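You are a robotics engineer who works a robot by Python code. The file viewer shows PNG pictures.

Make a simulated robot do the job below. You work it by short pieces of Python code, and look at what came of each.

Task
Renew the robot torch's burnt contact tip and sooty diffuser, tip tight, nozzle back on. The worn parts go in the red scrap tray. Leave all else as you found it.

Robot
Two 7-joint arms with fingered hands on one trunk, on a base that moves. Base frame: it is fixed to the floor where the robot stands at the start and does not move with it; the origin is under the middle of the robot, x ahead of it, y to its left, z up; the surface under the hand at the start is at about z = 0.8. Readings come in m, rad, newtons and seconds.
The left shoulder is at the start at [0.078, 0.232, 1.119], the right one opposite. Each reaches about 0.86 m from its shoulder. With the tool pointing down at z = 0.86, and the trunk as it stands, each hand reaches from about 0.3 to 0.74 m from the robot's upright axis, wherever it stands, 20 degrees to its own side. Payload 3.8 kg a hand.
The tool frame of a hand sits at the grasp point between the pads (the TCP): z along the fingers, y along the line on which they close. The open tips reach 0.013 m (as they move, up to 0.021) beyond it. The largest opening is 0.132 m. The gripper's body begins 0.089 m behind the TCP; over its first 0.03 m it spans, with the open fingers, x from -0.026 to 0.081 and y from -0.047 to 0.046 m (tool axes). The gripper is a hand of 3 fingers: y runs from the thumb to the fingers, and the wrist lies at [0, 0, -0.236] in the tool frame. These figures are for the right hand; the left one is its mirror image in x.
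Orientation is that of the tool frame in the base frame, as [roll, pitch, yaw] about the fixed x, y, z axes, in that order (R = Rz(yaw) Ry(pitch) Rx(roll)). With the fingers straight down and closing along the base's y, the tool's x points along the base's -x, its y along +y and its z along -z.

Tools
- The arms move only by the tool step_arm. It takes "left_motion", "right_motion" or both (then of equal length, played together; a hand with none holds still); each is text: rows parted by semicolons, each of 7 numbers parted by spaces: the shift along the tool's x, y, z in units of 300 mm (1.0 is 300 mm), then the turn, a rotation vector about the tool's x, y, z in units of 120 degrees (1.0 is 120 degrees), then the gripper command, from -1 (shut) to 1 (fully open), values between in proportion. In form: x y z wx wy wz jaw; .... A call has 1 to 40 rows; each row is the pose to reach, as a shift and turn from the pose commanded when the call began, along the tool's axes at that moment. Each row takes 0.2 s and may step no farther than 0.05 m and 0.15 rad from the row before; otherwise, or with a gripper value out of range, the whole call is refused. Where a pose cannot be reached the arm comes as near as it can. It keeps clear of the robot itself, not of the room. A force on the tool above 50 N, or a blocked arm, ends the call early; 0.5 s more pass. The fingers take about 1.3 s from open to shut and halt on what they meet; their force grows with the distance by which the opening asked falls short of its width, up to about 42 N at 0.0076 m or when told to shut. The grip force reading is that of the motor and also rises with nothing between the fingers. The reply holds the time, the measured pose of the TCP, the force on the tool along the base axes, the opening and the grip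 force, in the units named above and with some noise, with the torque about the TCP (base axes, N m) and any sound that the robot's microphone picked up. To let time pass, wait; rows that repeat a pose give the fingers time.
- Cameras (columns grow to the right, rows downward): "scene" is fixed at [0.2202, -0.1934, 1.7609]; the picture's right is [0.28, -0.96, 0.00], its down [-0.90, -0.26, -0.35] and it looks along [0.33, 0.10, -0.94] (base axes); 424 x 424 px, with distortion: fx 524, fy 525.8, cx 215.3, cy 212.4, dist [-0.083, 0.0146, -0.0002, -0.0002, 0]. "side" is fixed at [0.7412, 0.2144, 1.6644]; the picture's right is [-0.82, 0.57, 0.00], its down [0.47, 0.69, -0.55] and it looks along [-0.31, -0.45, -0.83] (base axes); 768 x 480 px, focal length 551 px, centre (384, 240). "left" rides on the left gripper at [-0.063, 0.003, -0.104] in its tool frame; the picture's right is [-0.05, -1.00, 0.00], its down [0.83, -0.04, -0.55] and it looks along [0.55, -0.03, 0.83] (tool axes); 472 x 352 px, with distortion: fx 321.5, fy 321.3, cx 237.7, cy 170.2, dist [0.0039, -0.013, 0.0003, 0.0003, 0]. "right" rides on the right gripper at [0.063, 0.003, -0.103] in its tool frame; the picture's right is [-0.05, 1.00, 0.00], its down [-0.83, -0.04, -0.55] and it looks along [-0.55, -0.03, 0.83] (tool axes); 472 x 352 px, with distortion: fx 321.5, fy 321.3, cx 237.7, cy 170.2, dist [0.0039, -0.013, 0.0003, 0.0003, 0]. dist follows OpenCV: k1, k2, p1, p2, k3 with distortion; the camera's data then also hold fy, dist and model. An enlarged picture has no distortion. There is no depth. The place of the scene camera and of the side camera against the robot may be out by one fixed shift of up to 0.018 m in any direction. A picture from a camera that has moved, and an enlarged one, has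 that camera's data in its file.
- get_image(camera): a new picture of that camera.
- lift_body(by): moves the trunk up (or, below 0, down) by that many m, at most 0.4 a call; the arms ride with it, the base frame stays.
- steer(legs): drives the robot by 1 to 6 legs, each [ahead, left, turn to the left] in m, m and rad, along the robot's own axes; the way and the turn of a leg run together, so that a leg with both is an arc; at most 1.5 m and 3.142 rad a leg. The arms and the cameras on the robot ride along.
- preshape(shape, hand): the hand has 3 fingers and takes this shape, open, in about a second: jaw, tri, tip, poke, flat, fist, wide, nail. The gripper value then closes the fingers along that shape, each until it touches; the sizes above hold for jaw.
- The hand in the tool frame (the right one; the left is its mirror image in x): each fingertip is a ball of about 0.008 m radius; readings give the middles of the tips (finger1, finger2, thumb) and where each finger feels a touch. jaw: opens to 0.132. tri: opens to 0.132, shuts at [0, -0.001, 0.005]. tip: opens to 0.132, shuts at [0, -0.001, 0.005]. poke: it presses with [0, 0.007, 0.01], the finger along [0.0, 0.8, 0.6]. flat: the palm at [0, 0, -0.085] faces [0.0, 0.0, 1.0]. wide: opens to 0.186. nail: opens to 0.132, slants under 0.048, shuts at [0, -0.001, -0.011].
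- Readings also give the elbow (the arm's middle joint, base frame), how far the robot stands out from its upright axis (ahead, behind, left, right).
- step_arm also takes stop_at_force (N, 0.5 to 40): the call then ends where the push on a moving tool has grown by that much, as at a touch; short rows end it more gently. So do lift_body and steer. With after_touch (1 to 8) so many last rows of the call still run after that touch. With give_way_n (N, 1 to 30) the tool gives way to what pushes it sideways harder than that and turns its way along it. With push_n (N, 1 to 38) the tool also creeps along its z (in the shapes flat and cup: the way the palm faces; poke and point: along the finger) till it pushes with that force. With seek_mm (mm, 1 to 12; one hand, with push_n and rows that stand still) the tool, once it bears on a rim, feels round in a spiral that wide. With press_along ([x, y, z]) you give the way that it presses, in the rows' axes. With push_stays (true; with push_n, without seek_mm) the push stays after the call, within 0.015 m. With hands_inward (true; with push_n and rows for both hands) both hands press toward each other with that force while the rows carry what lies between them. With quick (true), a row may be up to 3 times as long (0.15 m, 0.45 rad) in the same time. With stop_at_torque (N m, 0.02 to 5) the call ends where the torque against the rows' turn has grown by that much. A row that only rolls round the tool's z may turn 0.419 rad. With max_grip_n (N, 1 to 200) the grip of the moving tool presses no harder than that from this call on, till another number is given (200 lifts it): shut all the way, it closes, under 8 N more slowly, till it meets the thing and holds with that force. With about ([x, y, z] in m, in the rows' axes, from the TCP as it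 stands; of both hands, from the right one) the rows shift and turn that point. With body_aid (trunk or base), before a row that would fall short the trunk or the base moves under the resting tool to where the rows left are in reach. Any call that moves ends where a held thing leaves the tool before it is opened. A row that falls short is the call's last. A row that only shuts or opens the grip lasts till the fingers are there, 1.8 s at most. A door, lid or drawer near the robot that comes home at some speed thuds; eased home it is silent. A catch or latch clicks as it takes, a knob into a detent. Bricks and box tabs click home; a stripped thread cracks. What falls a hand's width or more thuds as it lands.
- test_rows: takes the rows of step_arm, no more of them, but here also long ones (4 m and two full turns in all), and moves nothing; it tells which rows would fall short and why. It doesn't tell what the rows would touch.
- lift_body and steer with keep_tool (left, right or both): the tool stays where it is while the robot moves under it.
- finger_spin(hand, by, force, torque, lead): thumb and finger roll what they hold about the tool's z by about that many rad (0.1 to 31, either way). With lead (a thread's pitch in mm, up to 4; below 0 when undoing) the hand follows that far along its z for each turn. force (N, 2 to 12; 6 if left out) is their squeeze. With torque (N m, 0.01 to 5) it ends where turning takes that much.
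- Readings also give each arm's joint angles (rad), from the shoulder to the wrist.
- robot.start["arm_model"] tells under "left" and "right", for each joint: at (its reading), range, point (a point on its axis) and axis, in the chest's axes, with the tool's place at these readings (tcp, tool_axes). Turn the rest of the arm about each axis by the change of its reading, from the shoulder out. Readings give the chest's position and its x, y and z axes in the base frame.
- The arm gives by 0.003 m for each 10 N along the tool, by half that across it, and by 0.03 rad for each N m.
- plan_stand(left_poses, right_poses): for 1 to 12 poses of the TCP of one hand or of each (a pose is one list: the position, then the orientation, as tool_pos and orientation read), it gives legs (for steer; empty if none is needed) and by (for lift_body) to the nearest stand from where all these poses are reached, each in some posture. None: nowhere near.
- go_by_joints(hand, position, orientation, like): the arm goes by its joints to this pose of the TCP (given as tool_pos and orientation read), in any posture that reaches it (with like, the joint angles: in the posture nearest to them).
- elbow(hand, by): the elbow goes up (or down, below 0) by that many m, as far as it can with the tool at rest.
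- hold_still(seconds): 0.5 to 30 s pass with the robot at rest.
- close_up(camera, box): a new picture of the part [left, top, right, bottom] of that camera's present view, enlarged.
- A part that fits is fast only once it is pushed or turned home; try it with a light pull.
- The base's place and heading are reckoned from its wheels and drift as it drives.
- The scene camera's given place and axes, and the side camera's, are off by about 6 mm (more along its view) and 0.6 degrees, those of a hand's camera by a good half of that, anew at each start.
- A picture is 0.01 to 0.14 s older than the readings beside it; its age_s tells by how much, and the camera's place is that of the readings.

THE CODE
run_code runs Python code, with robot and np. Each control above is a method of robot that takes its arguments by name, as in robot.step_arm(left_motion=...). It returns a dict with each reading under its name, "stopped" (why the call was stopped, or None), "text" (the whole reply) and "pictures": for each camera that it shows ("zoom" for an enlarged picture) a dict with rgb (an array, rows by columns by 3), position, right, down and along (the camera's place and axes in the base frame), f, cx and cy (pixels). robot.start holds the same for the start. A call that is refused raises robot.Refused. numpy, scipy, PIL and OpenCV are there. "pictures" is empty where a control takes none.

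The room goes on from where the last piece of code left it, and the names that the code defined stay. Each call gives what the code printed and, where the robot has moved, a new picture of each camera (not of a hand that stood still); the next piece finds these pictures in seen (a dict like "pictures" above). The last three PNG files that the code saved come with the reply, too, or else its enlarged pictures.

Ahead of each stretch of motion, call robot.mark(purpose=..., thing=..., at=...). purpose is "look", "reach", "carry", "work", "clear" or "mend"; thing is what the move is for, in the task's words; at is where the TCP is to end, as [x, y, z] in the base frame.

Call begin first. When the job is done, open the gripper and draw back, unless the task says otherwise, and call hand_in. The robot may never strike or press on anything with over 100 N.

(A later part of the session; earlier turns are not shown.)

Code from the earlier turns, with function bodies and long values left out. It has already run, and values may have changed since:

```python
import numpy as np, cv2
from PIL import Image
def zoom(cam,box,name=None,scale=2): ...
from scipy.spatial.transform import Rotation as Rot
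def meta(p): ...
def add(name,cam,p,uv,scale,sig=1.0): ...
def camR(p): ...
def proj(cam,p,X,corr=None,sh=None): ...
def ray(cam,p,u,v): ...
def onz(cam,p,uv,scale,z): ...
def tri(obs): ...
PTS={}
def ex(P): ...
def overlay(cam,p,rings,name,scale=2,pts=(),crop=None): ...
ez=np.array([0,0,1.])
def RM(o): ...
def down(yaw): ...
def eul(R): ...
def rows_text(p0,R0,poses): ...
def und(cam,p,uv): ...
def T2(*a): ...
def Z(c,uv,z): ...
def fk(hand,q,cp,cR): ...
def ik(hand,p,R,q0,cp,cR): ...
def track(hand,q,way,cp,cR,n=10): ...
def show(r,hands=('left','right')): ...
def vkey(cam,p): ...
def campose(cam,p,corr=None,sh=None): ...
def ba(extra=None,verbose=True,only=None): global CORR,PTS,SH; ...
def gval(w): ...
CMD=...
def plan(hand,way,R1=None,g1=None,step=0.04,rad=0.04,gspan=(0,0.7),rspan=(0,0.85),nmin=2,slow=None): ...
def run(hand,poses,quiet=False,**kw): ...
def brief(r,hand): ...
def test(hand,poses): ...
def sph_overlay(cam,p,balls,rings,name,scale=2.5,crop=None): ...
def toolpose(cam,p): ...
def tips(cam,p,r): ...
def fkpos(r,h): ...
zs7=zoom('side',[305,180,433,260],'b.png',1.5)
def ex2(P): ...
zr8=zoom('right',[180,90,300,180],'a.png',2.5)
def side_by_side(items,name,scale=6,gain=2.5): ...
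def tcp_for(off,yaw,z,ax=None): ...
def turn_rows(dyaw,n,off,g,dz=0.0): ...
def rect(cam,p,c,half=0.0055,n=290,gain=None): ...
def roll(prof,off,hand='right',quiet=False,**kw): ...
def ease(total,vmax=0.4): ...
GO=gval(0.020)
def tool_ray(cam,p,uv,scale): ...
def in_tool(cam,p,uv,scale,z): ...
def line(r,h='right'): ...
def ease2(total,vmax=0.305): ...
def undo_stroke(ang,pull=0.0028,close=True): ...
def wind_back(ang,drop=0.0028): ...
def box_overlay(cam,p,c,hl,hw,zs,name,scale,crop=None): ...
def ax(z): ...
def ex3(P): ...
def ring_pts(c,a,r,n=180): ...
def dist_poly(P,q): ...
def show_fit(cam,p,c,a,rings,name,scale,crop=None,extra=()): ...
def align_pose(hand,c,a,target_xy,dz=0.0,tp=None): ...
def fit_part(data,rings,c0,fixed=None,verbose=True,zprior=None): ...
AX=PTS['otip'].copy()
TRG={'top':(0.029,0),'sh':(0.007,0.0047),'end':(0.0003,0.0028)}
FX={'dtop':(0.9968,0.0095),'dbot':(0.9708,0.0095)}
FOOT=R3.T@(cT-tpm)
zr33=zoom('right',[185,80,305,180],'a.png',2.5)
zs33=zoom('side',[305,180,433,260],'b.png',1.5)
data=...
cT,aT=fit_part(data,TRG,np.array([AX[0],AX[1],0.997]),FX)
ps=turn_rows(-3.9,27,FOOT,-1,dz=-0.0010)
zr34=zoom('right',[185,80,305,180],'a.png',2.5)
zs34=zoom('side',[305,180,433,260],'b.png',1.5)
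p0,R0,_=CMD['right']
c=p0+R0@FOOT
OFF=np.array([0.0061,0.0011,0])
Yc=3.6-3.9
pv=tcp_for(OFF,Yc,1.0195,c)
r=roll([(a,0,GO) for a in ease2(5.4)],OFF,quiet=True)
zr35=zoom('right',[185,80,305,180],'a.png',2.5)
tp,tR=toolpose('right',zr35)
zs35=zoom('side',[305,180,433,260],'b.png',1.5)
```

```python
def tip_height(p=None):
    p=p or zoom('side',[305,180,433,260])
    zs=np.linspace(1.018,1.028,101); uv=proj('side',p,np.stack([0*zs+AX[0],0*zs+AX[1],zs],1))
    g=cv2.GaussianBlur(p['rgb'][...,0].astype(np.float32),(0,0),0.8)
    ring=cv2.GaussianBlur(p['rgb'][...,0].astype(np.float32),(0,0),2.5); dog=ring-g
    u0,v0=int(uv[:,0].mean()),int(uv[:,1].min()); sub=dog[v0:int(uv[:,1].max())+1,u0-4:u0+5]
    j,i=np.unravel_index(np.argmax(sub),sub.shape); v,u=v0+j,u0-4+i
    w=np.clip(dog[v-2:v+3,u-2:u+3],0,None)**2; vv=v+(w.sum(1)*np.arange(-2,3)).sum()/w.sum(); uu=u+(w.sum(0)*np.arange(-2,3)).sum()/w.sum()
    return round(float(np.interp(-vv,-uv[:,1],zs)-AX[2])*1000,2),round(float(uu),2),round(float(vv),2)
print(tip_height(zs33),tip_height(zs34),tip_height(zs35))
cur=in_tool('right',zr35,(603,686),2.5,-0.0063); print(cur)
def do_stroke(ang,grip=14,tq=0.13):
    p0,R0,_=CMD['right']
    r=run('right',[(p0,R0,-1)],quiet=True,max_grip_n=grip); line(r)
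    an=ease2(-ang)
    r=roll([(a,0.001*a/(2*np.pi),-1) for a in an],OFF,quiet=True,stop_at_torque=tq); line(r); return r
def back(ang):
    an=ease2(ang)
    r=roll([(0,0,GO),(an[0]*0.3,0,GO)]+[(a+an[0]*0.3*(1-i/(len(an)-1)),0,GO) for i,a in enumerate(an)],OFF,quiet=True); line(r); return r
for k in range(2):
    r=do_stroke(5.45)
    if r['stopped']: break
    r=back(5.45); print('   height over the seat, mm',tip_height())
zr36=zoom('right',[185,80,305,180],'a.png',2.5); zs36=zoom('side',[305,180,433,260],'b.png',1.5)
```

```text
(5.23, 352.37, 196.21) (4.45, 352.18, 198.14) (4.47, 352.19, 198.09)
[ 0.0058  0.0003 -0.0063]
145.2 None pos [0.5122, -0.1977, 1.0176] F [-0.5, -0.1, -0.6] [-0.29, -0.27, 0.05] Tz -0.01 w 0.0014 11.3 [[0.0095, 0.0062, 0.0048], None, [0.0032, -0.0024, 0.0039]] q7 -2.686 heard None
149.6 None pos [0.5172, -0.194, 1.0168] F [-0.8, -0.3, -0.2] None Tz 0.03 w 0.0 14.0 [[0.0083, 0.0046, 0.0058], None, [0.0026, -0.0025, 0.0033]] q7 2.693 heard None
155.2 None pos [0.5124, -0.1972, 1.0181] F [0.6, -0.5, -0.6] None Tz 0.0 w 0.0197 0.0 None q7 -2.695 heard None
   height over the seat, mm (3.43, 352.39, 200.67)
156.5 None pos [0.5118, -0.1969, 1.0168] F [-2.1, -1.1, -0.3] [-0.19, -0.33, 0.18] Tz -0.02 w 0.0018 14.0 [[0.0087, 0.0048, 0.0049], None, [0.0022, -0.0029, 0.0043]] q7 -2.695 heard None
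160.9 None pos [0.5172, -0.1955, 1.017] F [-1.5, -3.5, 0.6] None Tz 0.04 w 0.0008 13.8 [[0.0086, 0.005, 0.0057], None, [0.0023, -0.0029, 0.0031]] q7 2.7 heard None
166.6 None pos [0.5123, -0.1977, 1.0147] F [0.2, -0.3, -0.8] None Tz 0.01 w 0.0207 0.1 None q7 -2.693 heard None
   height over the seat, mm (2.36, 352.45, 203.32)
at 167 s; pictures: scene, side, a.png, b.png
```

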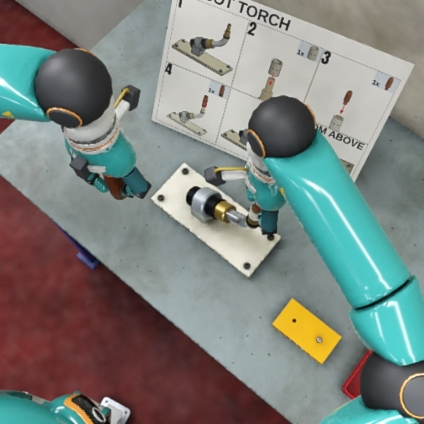

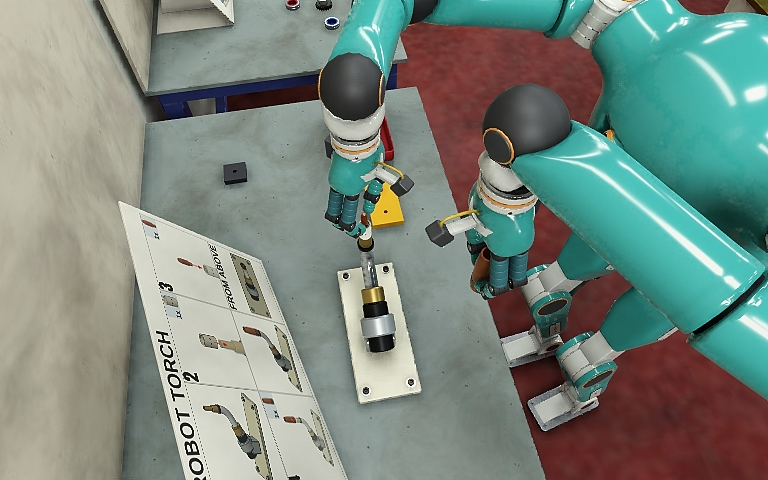

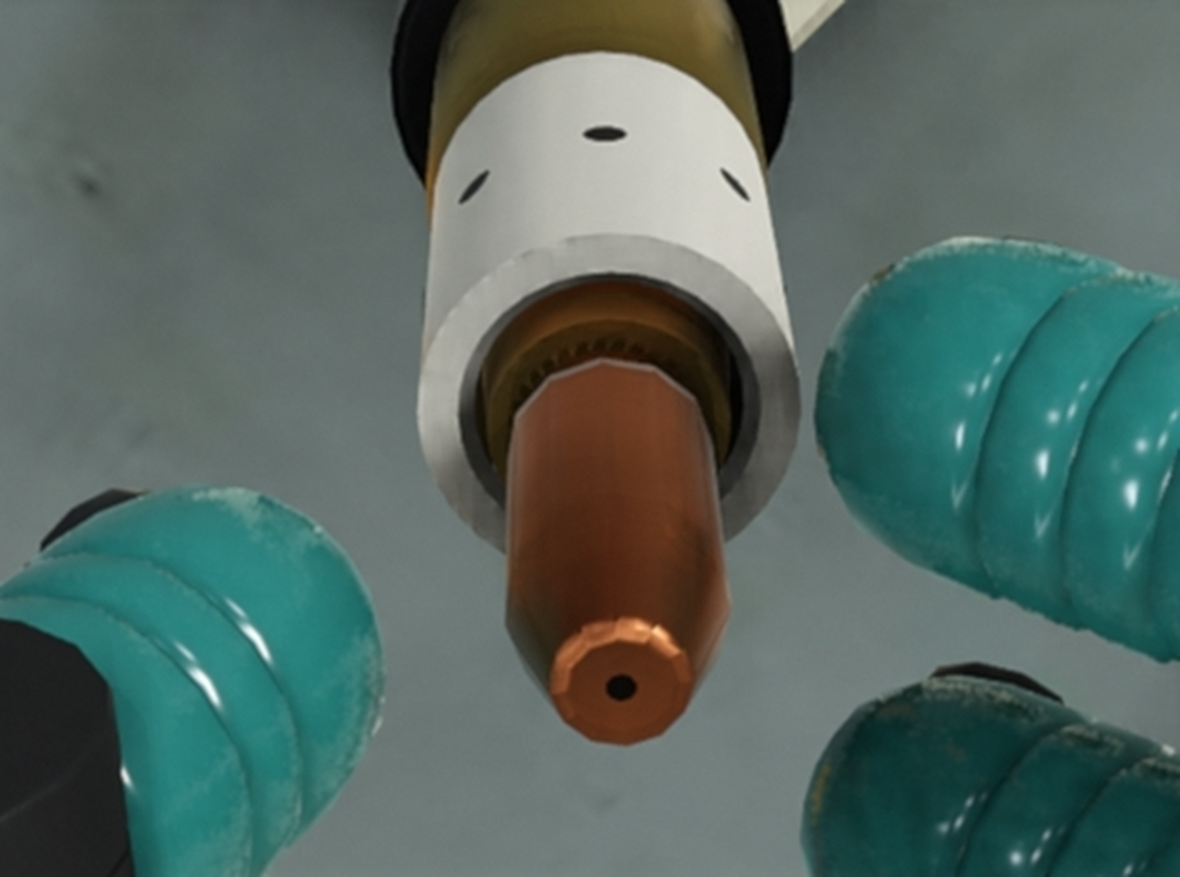

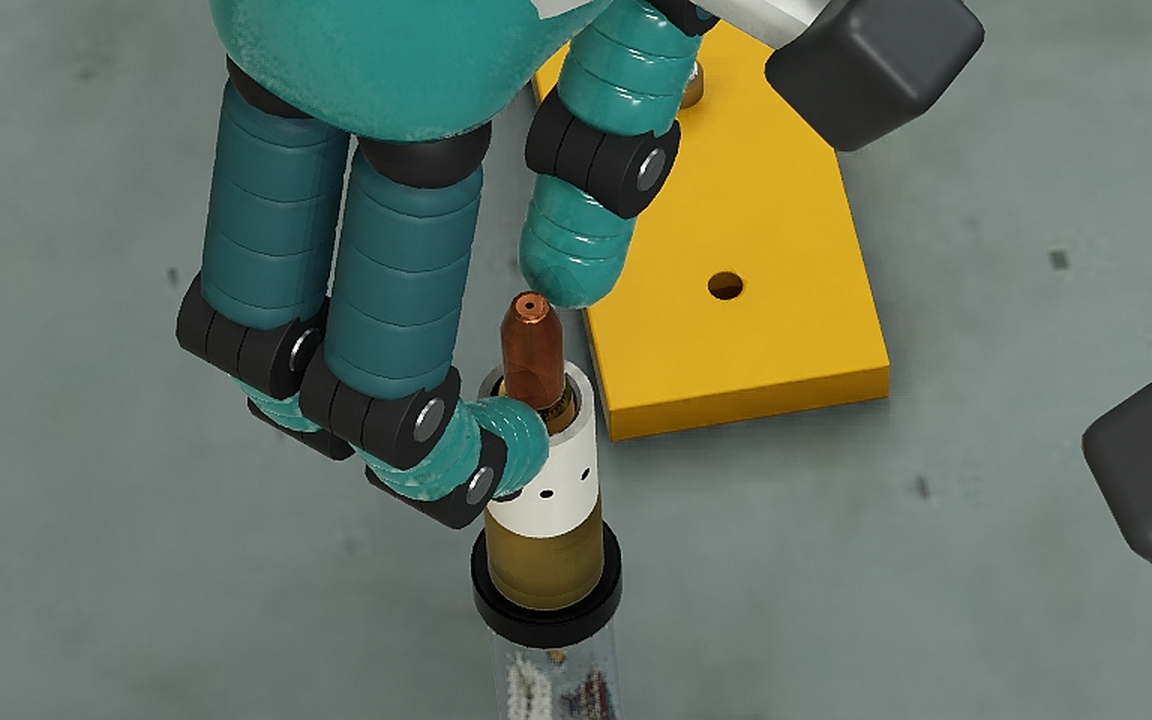

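```python
def do_stroke(ang,grip=14,tq=0.13):
    p0,R0,_=CMD['right']
    r=run('right',[(p0,R0,-1)],quiet=True,max_grip_n=grip); line(r)
    an=ease2(-ang)
    r=roll([(a,0.00125*a/(2*np.pi),-1) for a in an],OFF,quiet=True,stop_at_torque=tq); line(r); return r
r=do_stroke(5.45)
if not r['stopped']:
    r=back(5.45); h=tip_height(); print('   height over the seat, mm',h)
    r=do_stroke(5.45,grip=16)
zr37=zoom('right',[185,80,305,180],'a.png',2.5); zs37=zoom('side',[305,180,433,260],'b.png',1.5); print(tip_height(zs37))
```

```text
168.2 None pos [0.512, -0.1977, 1.0146] F [-1.3, -0.6, 0.0] [0.07, -0.05, 0.05] Tz 0.03 w 0.0037 9.8 [[0.0087, 0.005, 0.0049], None, [0.0016, -0.0026, 0.0032]] q7 -2.69 heard None
172.5 None pos [0.5149, -0.1951, 1.0151] F [-0.4, -2.4, -0.6] None Tz 0.01 w 0.0018 14.0 [[0.0084, 0.0044, 0.0048], None, [0.0019, -0.0028, 0.0029]] q7 2.697 heard None
178.1 None pos [0.513, -0.1978, 1.014] F [-0.3, -0.2, -0.5] None Tz -0.02 w 0.0214 0.2 None q7 -2.69 heard None
   height over the seat, mm (1.29, 352.87, 205.97)
179.6 None pos [0.5126, -0.197, 1.0144] F [0.6, -0.2, -0.4] [-0.1, 0.06, 0.18] Tz 0.04 w 0.0015 7.5 [[0.0078, 0.006, 0.0046], None, [0.0012, -0.0028, 0.0038]] q7 -2.688 heard None
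184.1 None pos [0.5169, -0.1944, 1.0148] F [-1.0, -1.2, 1.5] None Tz 0.02 w 0.0001 11.4 [[0.0078, 0.0054, 0.0057], None, [0.0032, -0.0036, 0.004]] q7 2.698 heard None
(0.29, 353.07, 208.45)
at 184 s; pictures: scene, right, side, a.png, b.png
```

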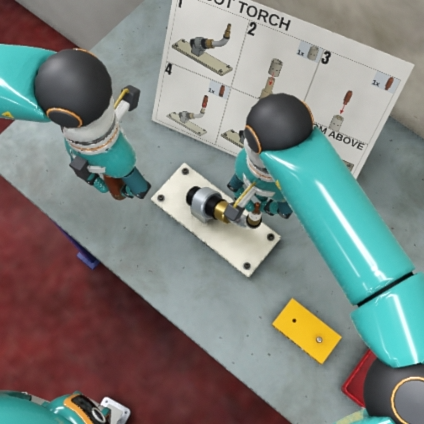

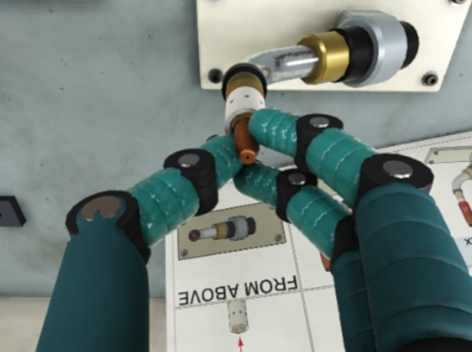

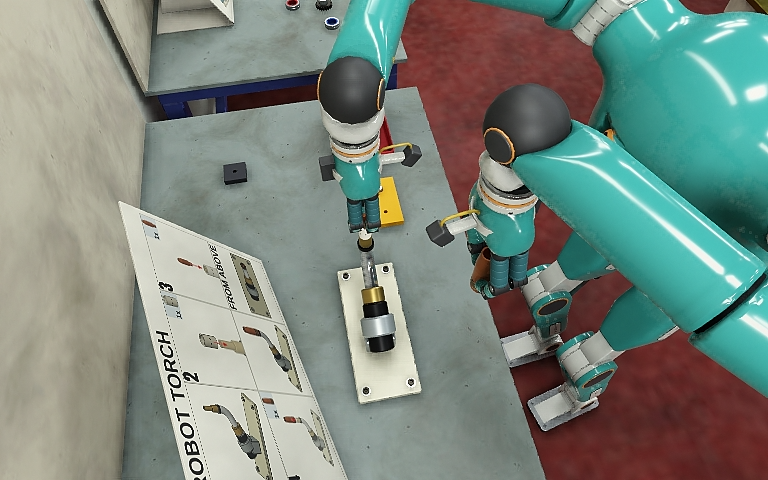

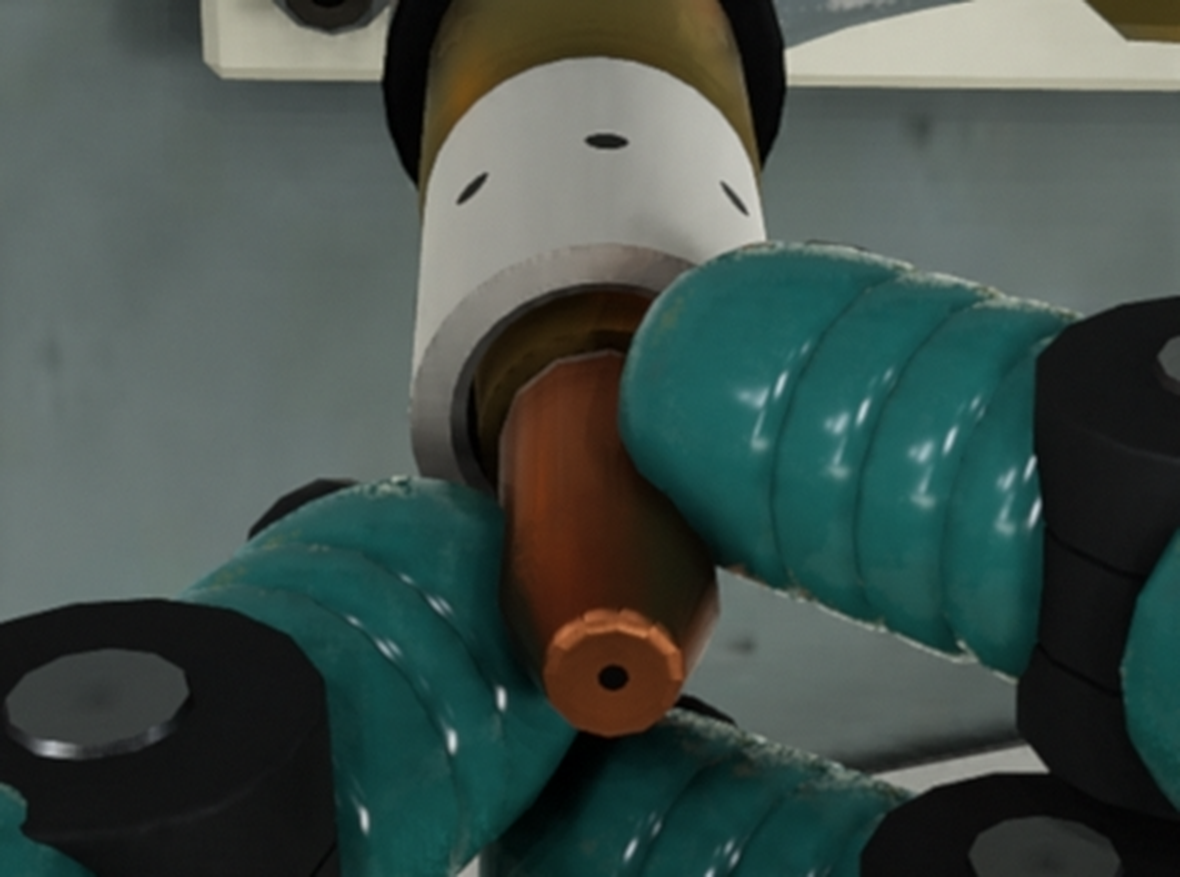

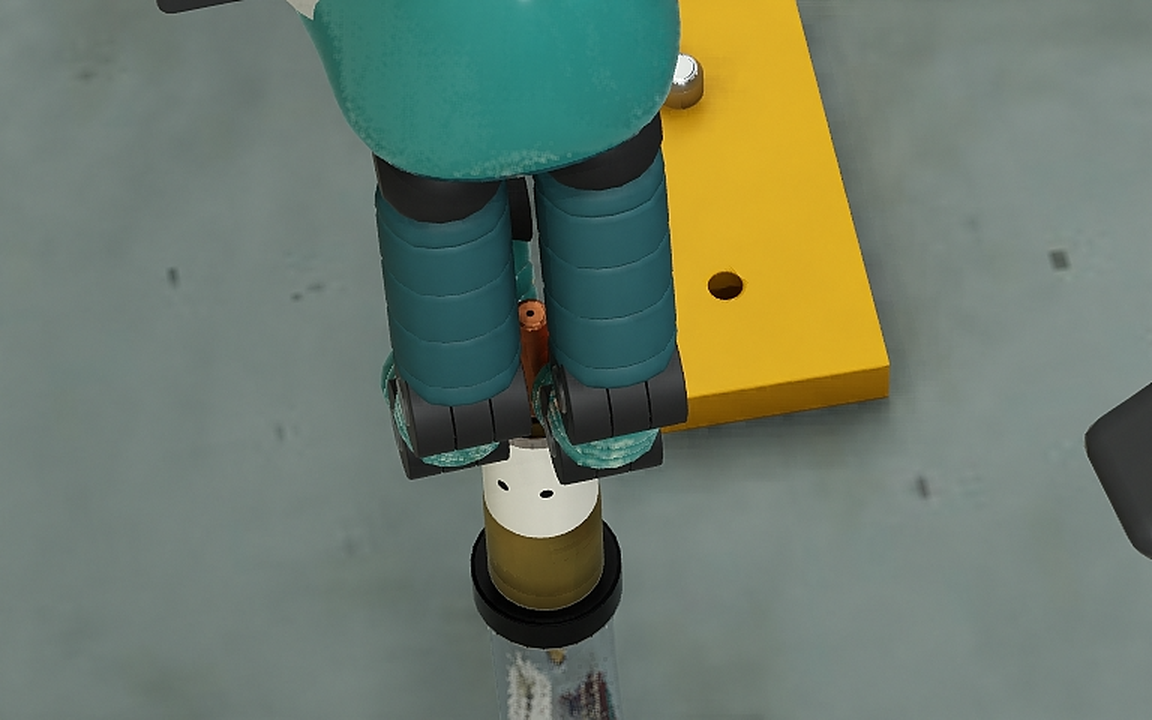

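```python
r=back(2.8)
zr38=zoom('right',[185,80,305,180],'a.png',2.5); print(tip_height())
p0,R0,_=CMD['right']
r=run('right',[(p0,R0,-1)]*2,quiet=True,max_grip_n=32); line(r)
zr39=zoom('right',[185,80,305,180],'b.png',2.5)
```

```text
188.2 None pos [0.5078, -0.186, 1.0142] F [0.2, 0.4, 0.2] None Tz -0.01 w 0.0211 0.0 None q7 -0.024 heard None
(1.27, 351.0, 206.03)
190.1 None pos [0.5073, -0.1852, 1.0133] F [1.9, 1.6, -0.1] [0.46, 0.42, -0.06] Tz -0.01 w 0.0003 30.6 [[0.0093, 0.0066, 0.0046], None, [-0.0004, -0.0023, 0.0036]] q7 -0.019 heard None
at 190 s; pictures: scene, right, side, a.png, b.png
```

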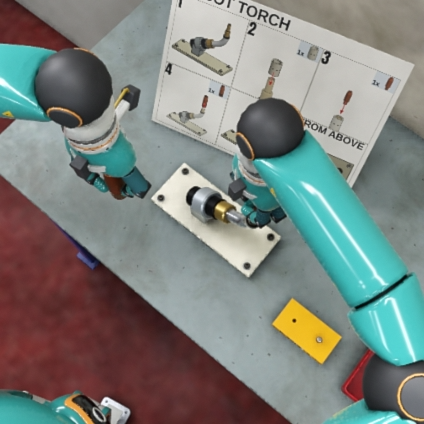

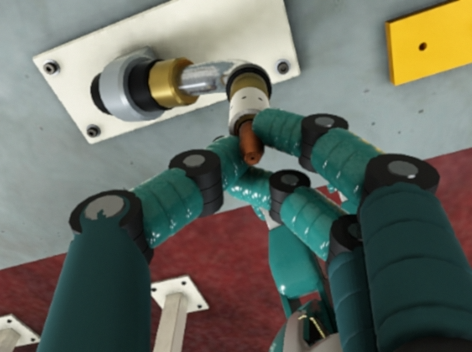

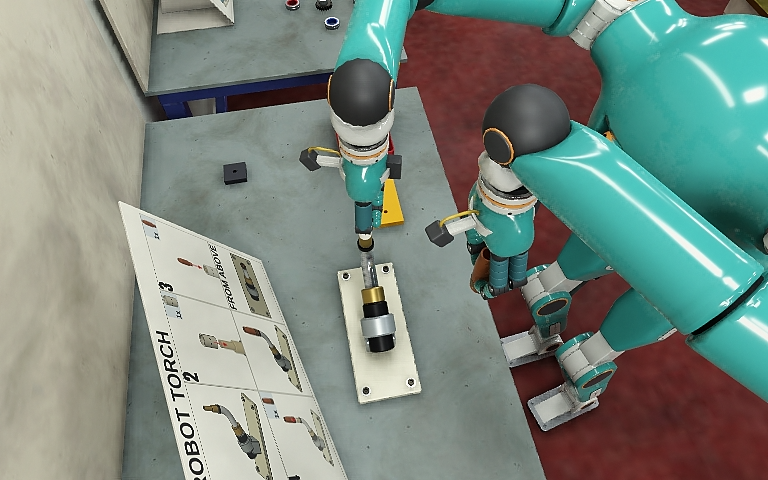

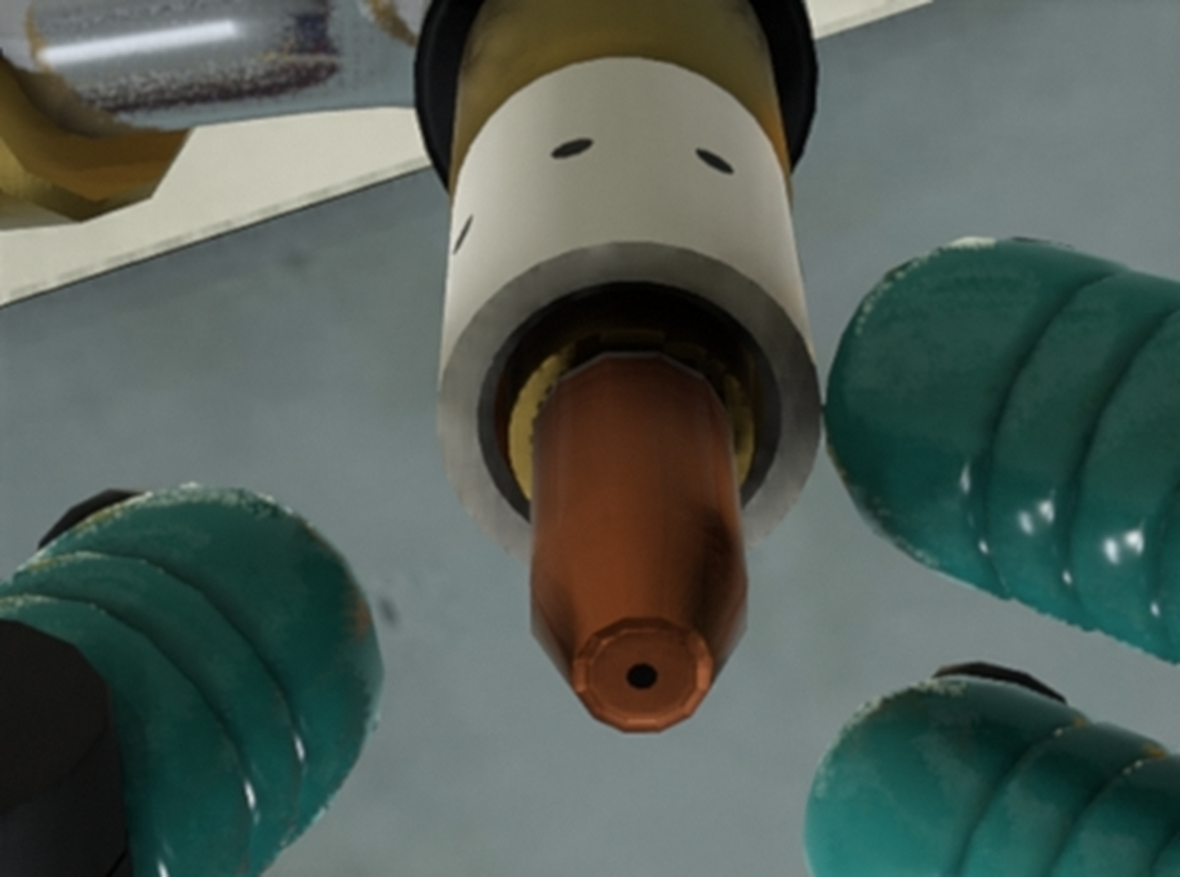

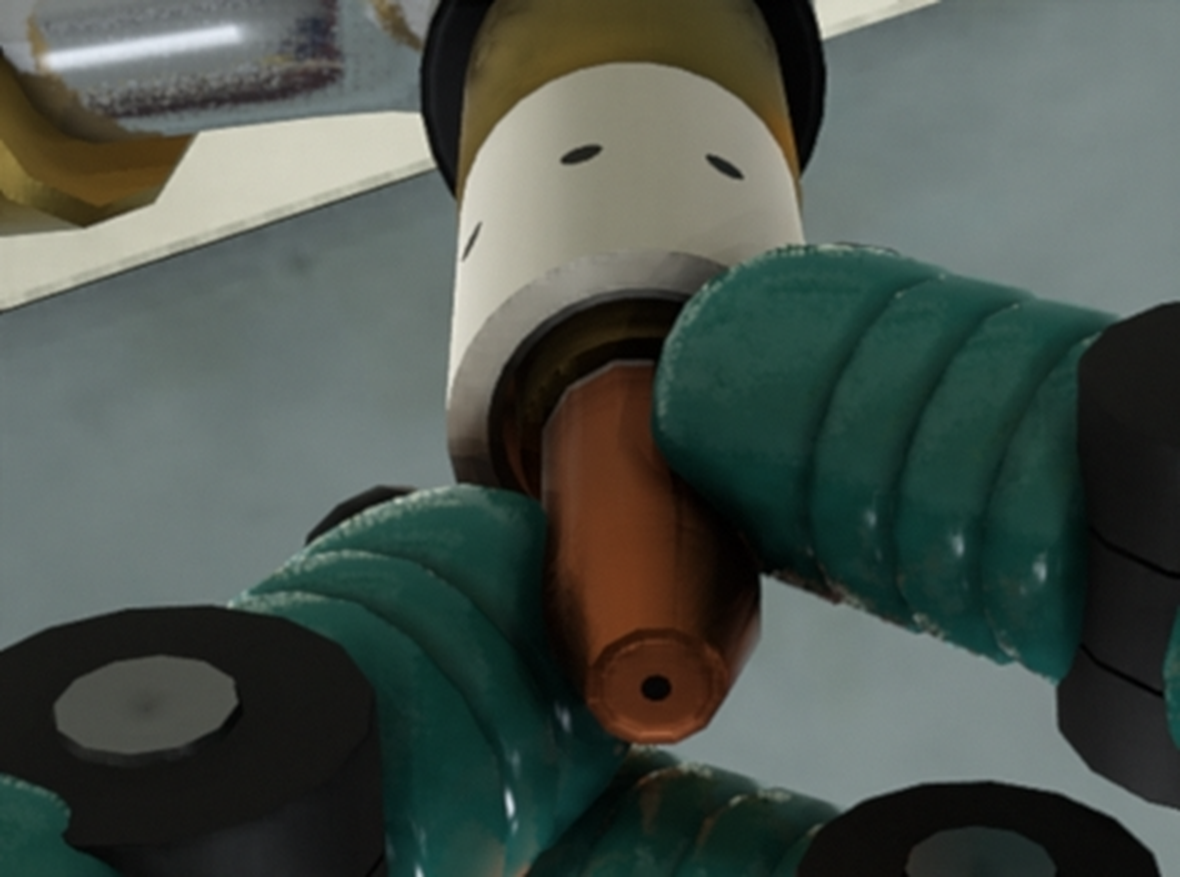

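```python
OFFT=np.array([0.0056,0.0018,0])
ps=turn_rows(-1.8,18,OFFT,-1,dz=-0.0002)
p0,R0,_=CMD['right']; c0=p0+R0@OFFT
r=run('right',ps,stop_at_torque=0.12)
if r['stopped']:
    a=Rot.from_matrix(RM(r['right_orientation'])@R0.T).as_rotvec()[2]; print('turned',a)
    Rn=Rot.from_euler('z',a).as_matrix()@R0; CMD['right']=[c0-Rn@OFFT,Rn,-1]
zr40=zoom('right',[185,80,305,180],'a.png',2.5); zs40=zoom('side',[305,180,433,260],'b.png',1.5); print(tip_height(zs40))
```

```text
** commanded pose taken from the reading
time_s: 193.7
right_tool_pos: [0.5146, -0.1863, 1.0131]
right_orientation: [-3.141, -0.002, -1.735]
right_force: [1.4, 1.0, 0.3]
right_torque: [-0.03, 0.01, 0.06]
right_grip_width: 0.0
right_finger_force: 32.7
right_fingertips: [[0.0117, 0.0107, 0.0046], [-0.0123, -0.0031, 0.0003], [-0.0003, -0.0061, 0.0032]]
right_touch: [[0.0085, 0.0068, 0.0052], -, [0.0011, -0.0019, 0.0016]]
right_joint angles: [2.129, 0.773, -1.361, 1.374, -1.316, 1.653, 0.991]
right joints allow a turn about the tool's z of: [2.094, -4.014]
stopped in row 12 (right hand): the torque grew by the amount asked; the commanded pose is now the measured one
cmd [ 0.5146 -0.1863  1.0131]
turned -1.0434063611298658
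(0.29, 353.0, 208.44)
at 194 s; pictures: scene, right, side, a.png, b.png
```

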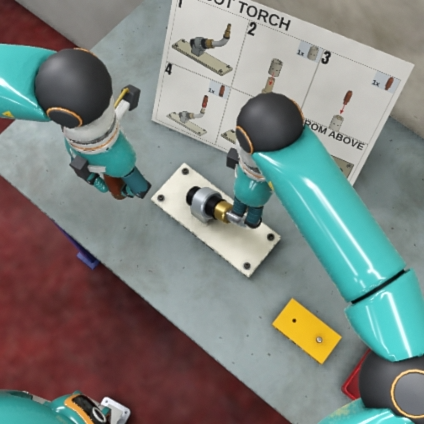

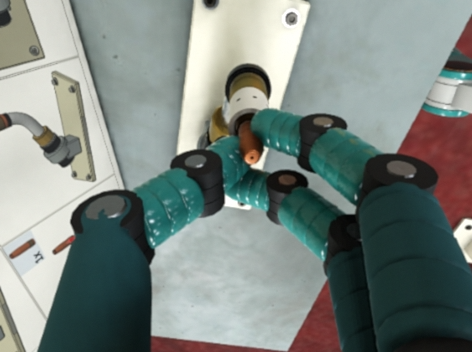

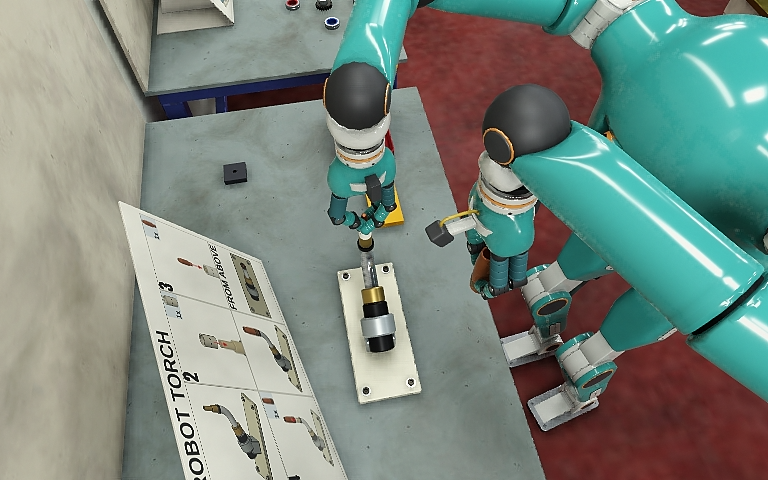

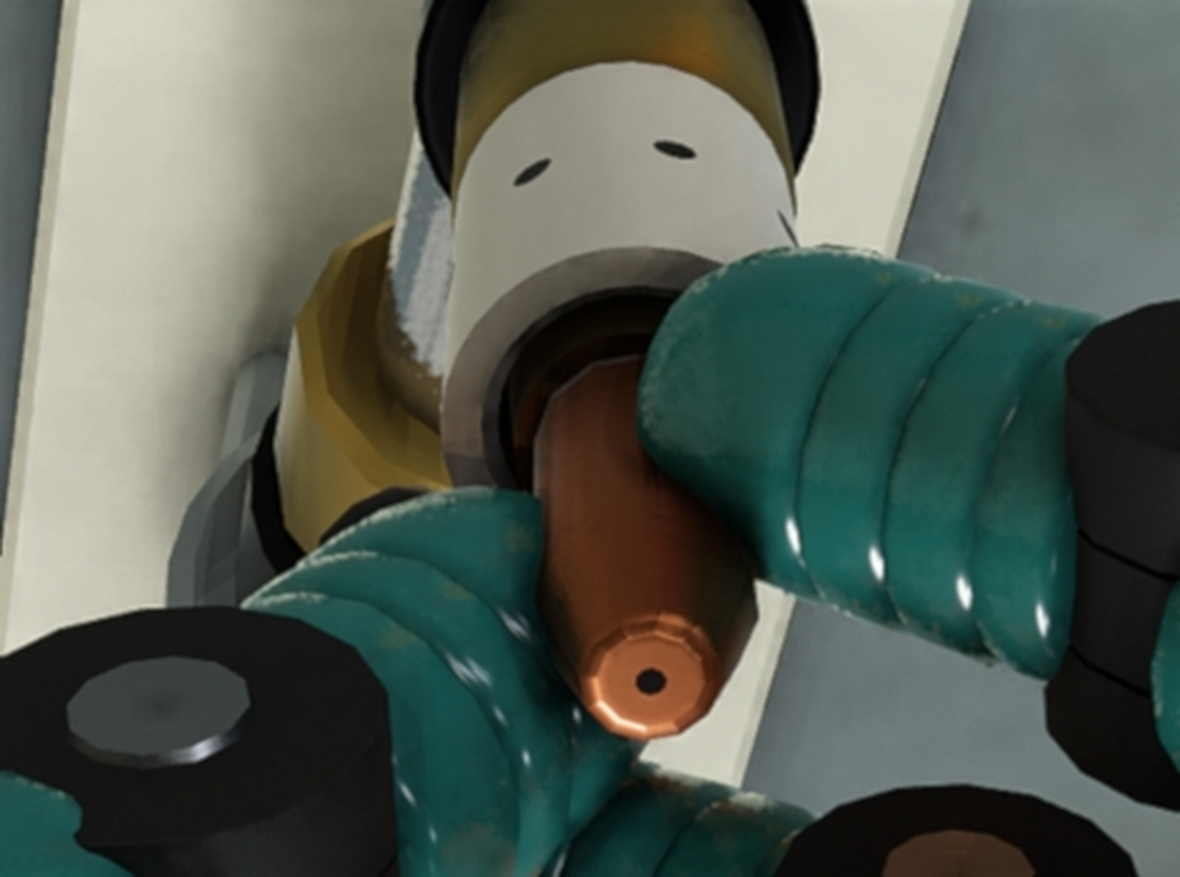

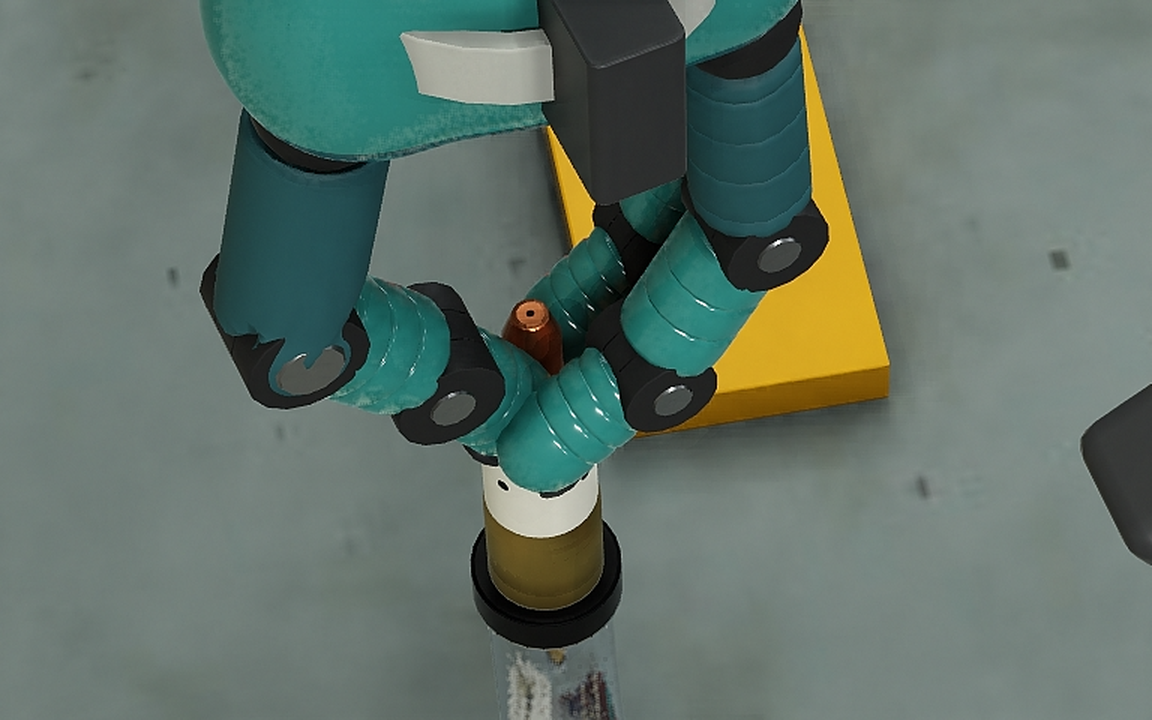

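```python
side_by_side([(zs7,(325,190,385,235)),(zs37,(325,190,385,235)),(zs40,(325,190,385,235))],'a.png',6.5,1.5)
def facet_phase(p,uv,sc,show=None):
    c=onz('right',p,uv,sc,AX[2]); t=np.linspace(0,2*np.pi,360,endpoint=False); out=[]
    return c
ims=[]
for p,uv in ((zr37,(612,677)),(zr38,(642,676)),(zr39,(656,687)),(zr40,(651,681))):
    c=onz('right',p,uv,2.5,AX[2]); im=rect('right',p,c,half=0.0042,n=440).copy()
    for k in range(12):
        a=k*np.pi/6; cv2.line(im,(int(220+170*np.cos(a)),int(220+170*np.sin(a))),(int(220+215*np.cos(a)),int(220+215*np.sin(a))),(0,0,255),1)
    ims.append(im)
Image.fromarray(np.vstack([np.hstack(ims[:2]),np.hstack(ims[2:])])).save('b.png')
```

```text
at 194 s; pictures: a.png, b.png
```

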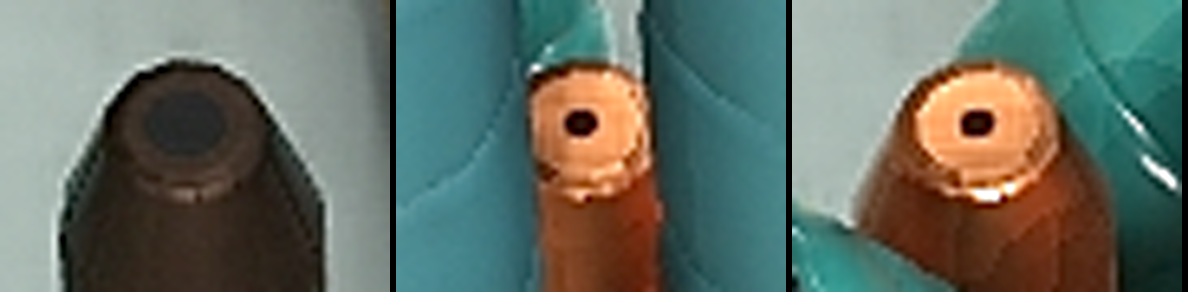

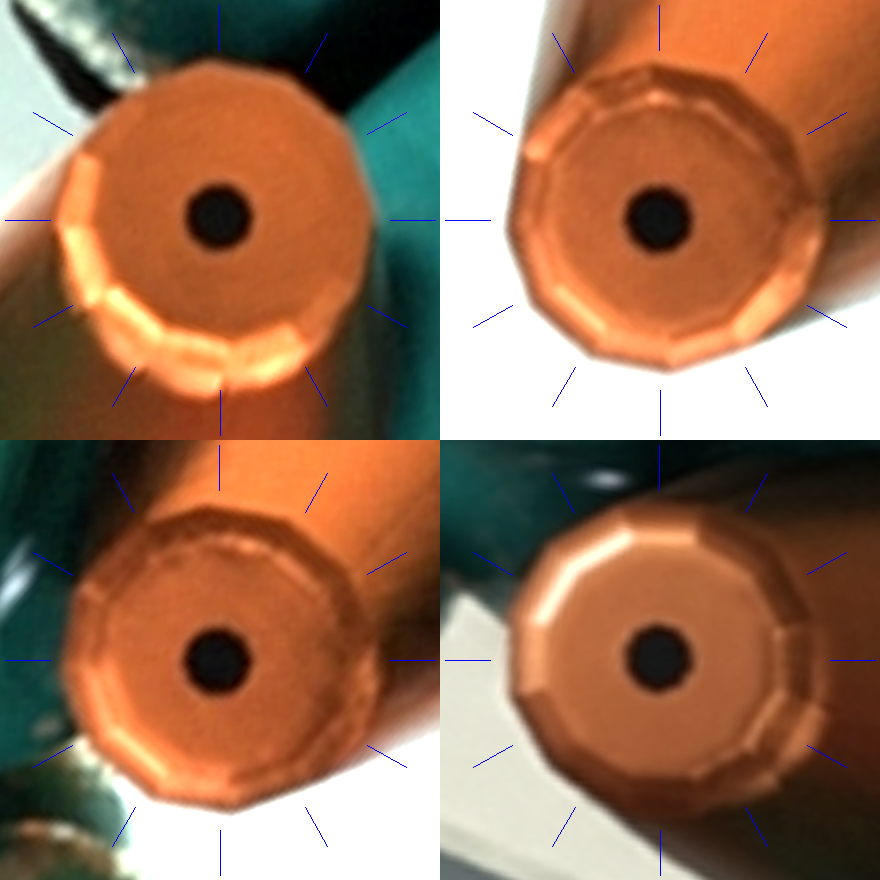

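```python
tp,tR=toolpose('right',zr40)
yaw=float(np.arctan2(-tR[1,0],-tR[0,0])); 
CMD['right']=[(np.array(r['right_tool_pos'])+tp+fkpos(r,'right'))/3,down(yaw),-1]; print(CMD['right'][0],yaw)
p0,R0,_=CMD['right']; c0=p0+R0@OFFT
r=run('right',turn_rows(-0.42,7,OFFT,-1),stop_at_torque=0.14,max_grip_n=42)
a=Rot.from_matrix(RM(r['right_orientation'])@R0.T).as_rotvec()[2]; print('turned',a)
zr41=zoom('right',[185,80,305,180],'a.png',2.5); print(tip_height())
```

```text
[ 0.5146 -0.1854  1.0137] 1.4077657439155313
time_s: 195.8
right_tool_pos: [0.5164, -0.185, 1.0129]
right_orientation: [-3.141, 0.0, -2.148]
right_force: [2.5, 4.9, 0.0]
right_torque: [0.06, 0.08, 0.01]
right_grip_width: 0.0
right_finger_force: 42.1
right_fingertips: [[0.0117, 0.0107, 0.0046], [-0.012, -0.0053, -0.0002], [-0.0005, -0.0042, 0.0013]]
right_touch: [[0.0101, 0.0054, 0.0044], -, [0.0017, -0.0024, 0.0017]]
right_joint angles: [2.143, 0.77, -1.386, 1.361, -1.299, 1.637, 1.396]
right joints allow a turn about the tool's z of: [1.571, -4.363]
cmd [ 0.5165 -0.1869  1.0137]
turned -0.41417307813320636
(0.3, 353.06, 208.41)
at 196 s; pictures: scene, right, side, a.png
```

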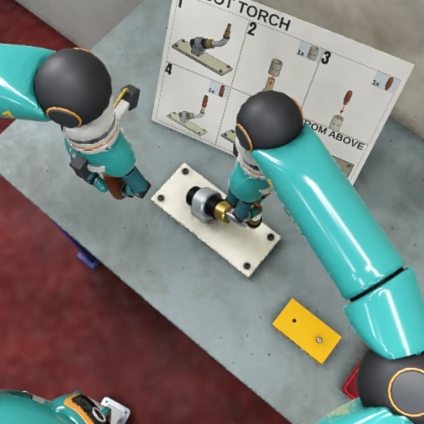

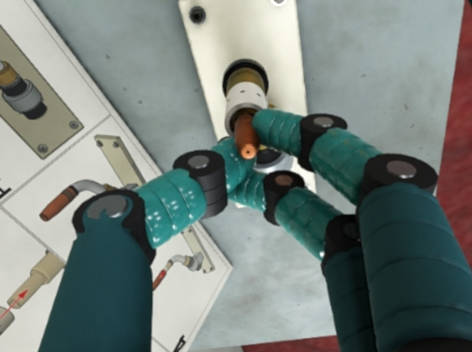

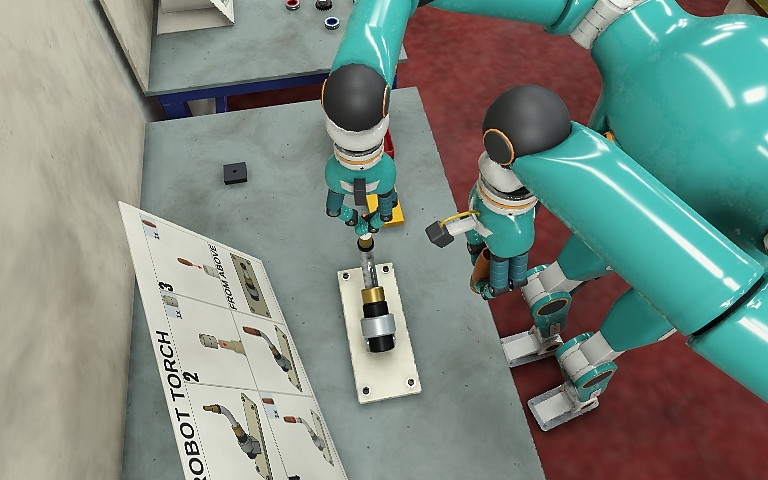

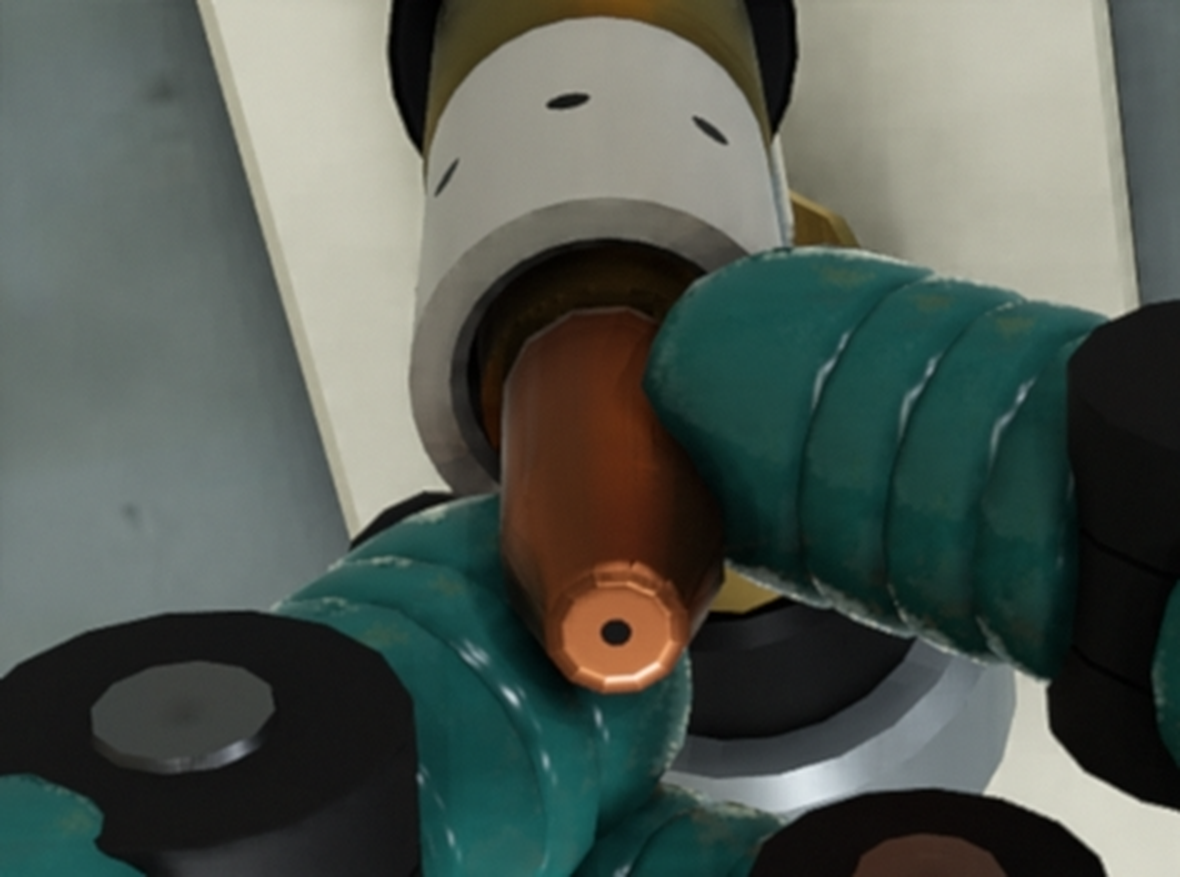

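```python
def facets(items,name):
    ims=[]
    for p,uv in items:
        c=onz('right',p,uv,2.5,AX[2]); im=rect('right',p,c,half=0.0042,n=440).copy()
        for k in range(12):
            a=k*np.pi/6; cv2.line(im,(int(220+170*np.cos(a)),int(220+170*np.sin(a))),(int(220+215*np.cos(a)),int(220+215*np.sin(a))),(0,0,255),1)
        ims.append(im)
    Image.fromarray(np.hstack(ims)).save(name)
facets([(zr40,(651,681)),(zr41,(616,632)),(zr8,(694,757))],'a.png')
print(in_tool('right',zr40,(651,681),2.5,-0.0078),in_tool('right',zr41,(616,632),2.5,-0.008))
```

```text
[ 0.0069  0.0023 -0.0078] [ 0.0094  0.0009 -0.008 ]
at 196 s; pictures: a.png
```

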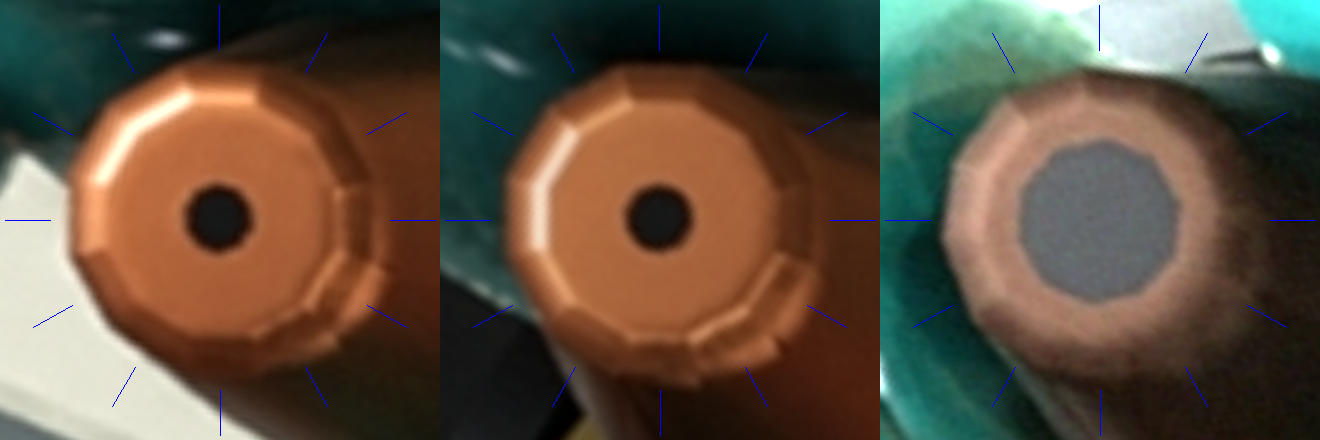

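```python
p0,R0,_=CMD['right']; p1=p0+R0@np.array([0.0036,-0.0004,0])
r=run('right',[(p0,R0,gval(0.016)),(p0+(p1-p0)*0.4,R0,gval(0.016)),(p1,R0,gval(0.016))],quiet=True); line(r)
zr42=zoom('right',[185,80,305,180],'a.png',2.5); print(toolpose('right',zr42)[0],fkpos(r,'right'))
def find_top(p,guess,sc=2.5):
    g=p['rgb'][...,0].astype(np.float32); dog=cv2.GaussianBlur(g,(0,0),9)-cv2.GaussianBlur(g,(0,0),3)
    u0,v0=int(guess[0]/sc),int(guess[1]/sc); sub=dog[v0-30:v0+31,u0-30:u0+31]; j,i=np.unravel_index(np.argmax(sub),sub.shape)
    return ((u0-30+i+.5)*sc-.5,(v0-30+j+.5)*sc-.5)
uv=find_top(zr42,(630,700)); print(uv,in_tool('right',zr42,uv,2.5,-0.008))
```

```text
198.2 None pos [0.5131, -0.1926, 1.0134] F [-0.3, -0.4, -0.2] None Tz 0.01 w 0.0162 0.0 None q7 1.396 heard None
[ 0.5137 -0.1912  1.0137] [ 0.5144 -0.1915  1.0139]
(np.float64(668.25), np.float64(775.75)) [ 0.0022  0.0029 -0.008 ]
at 198 s; pictures: scene, right, side, a.png
```

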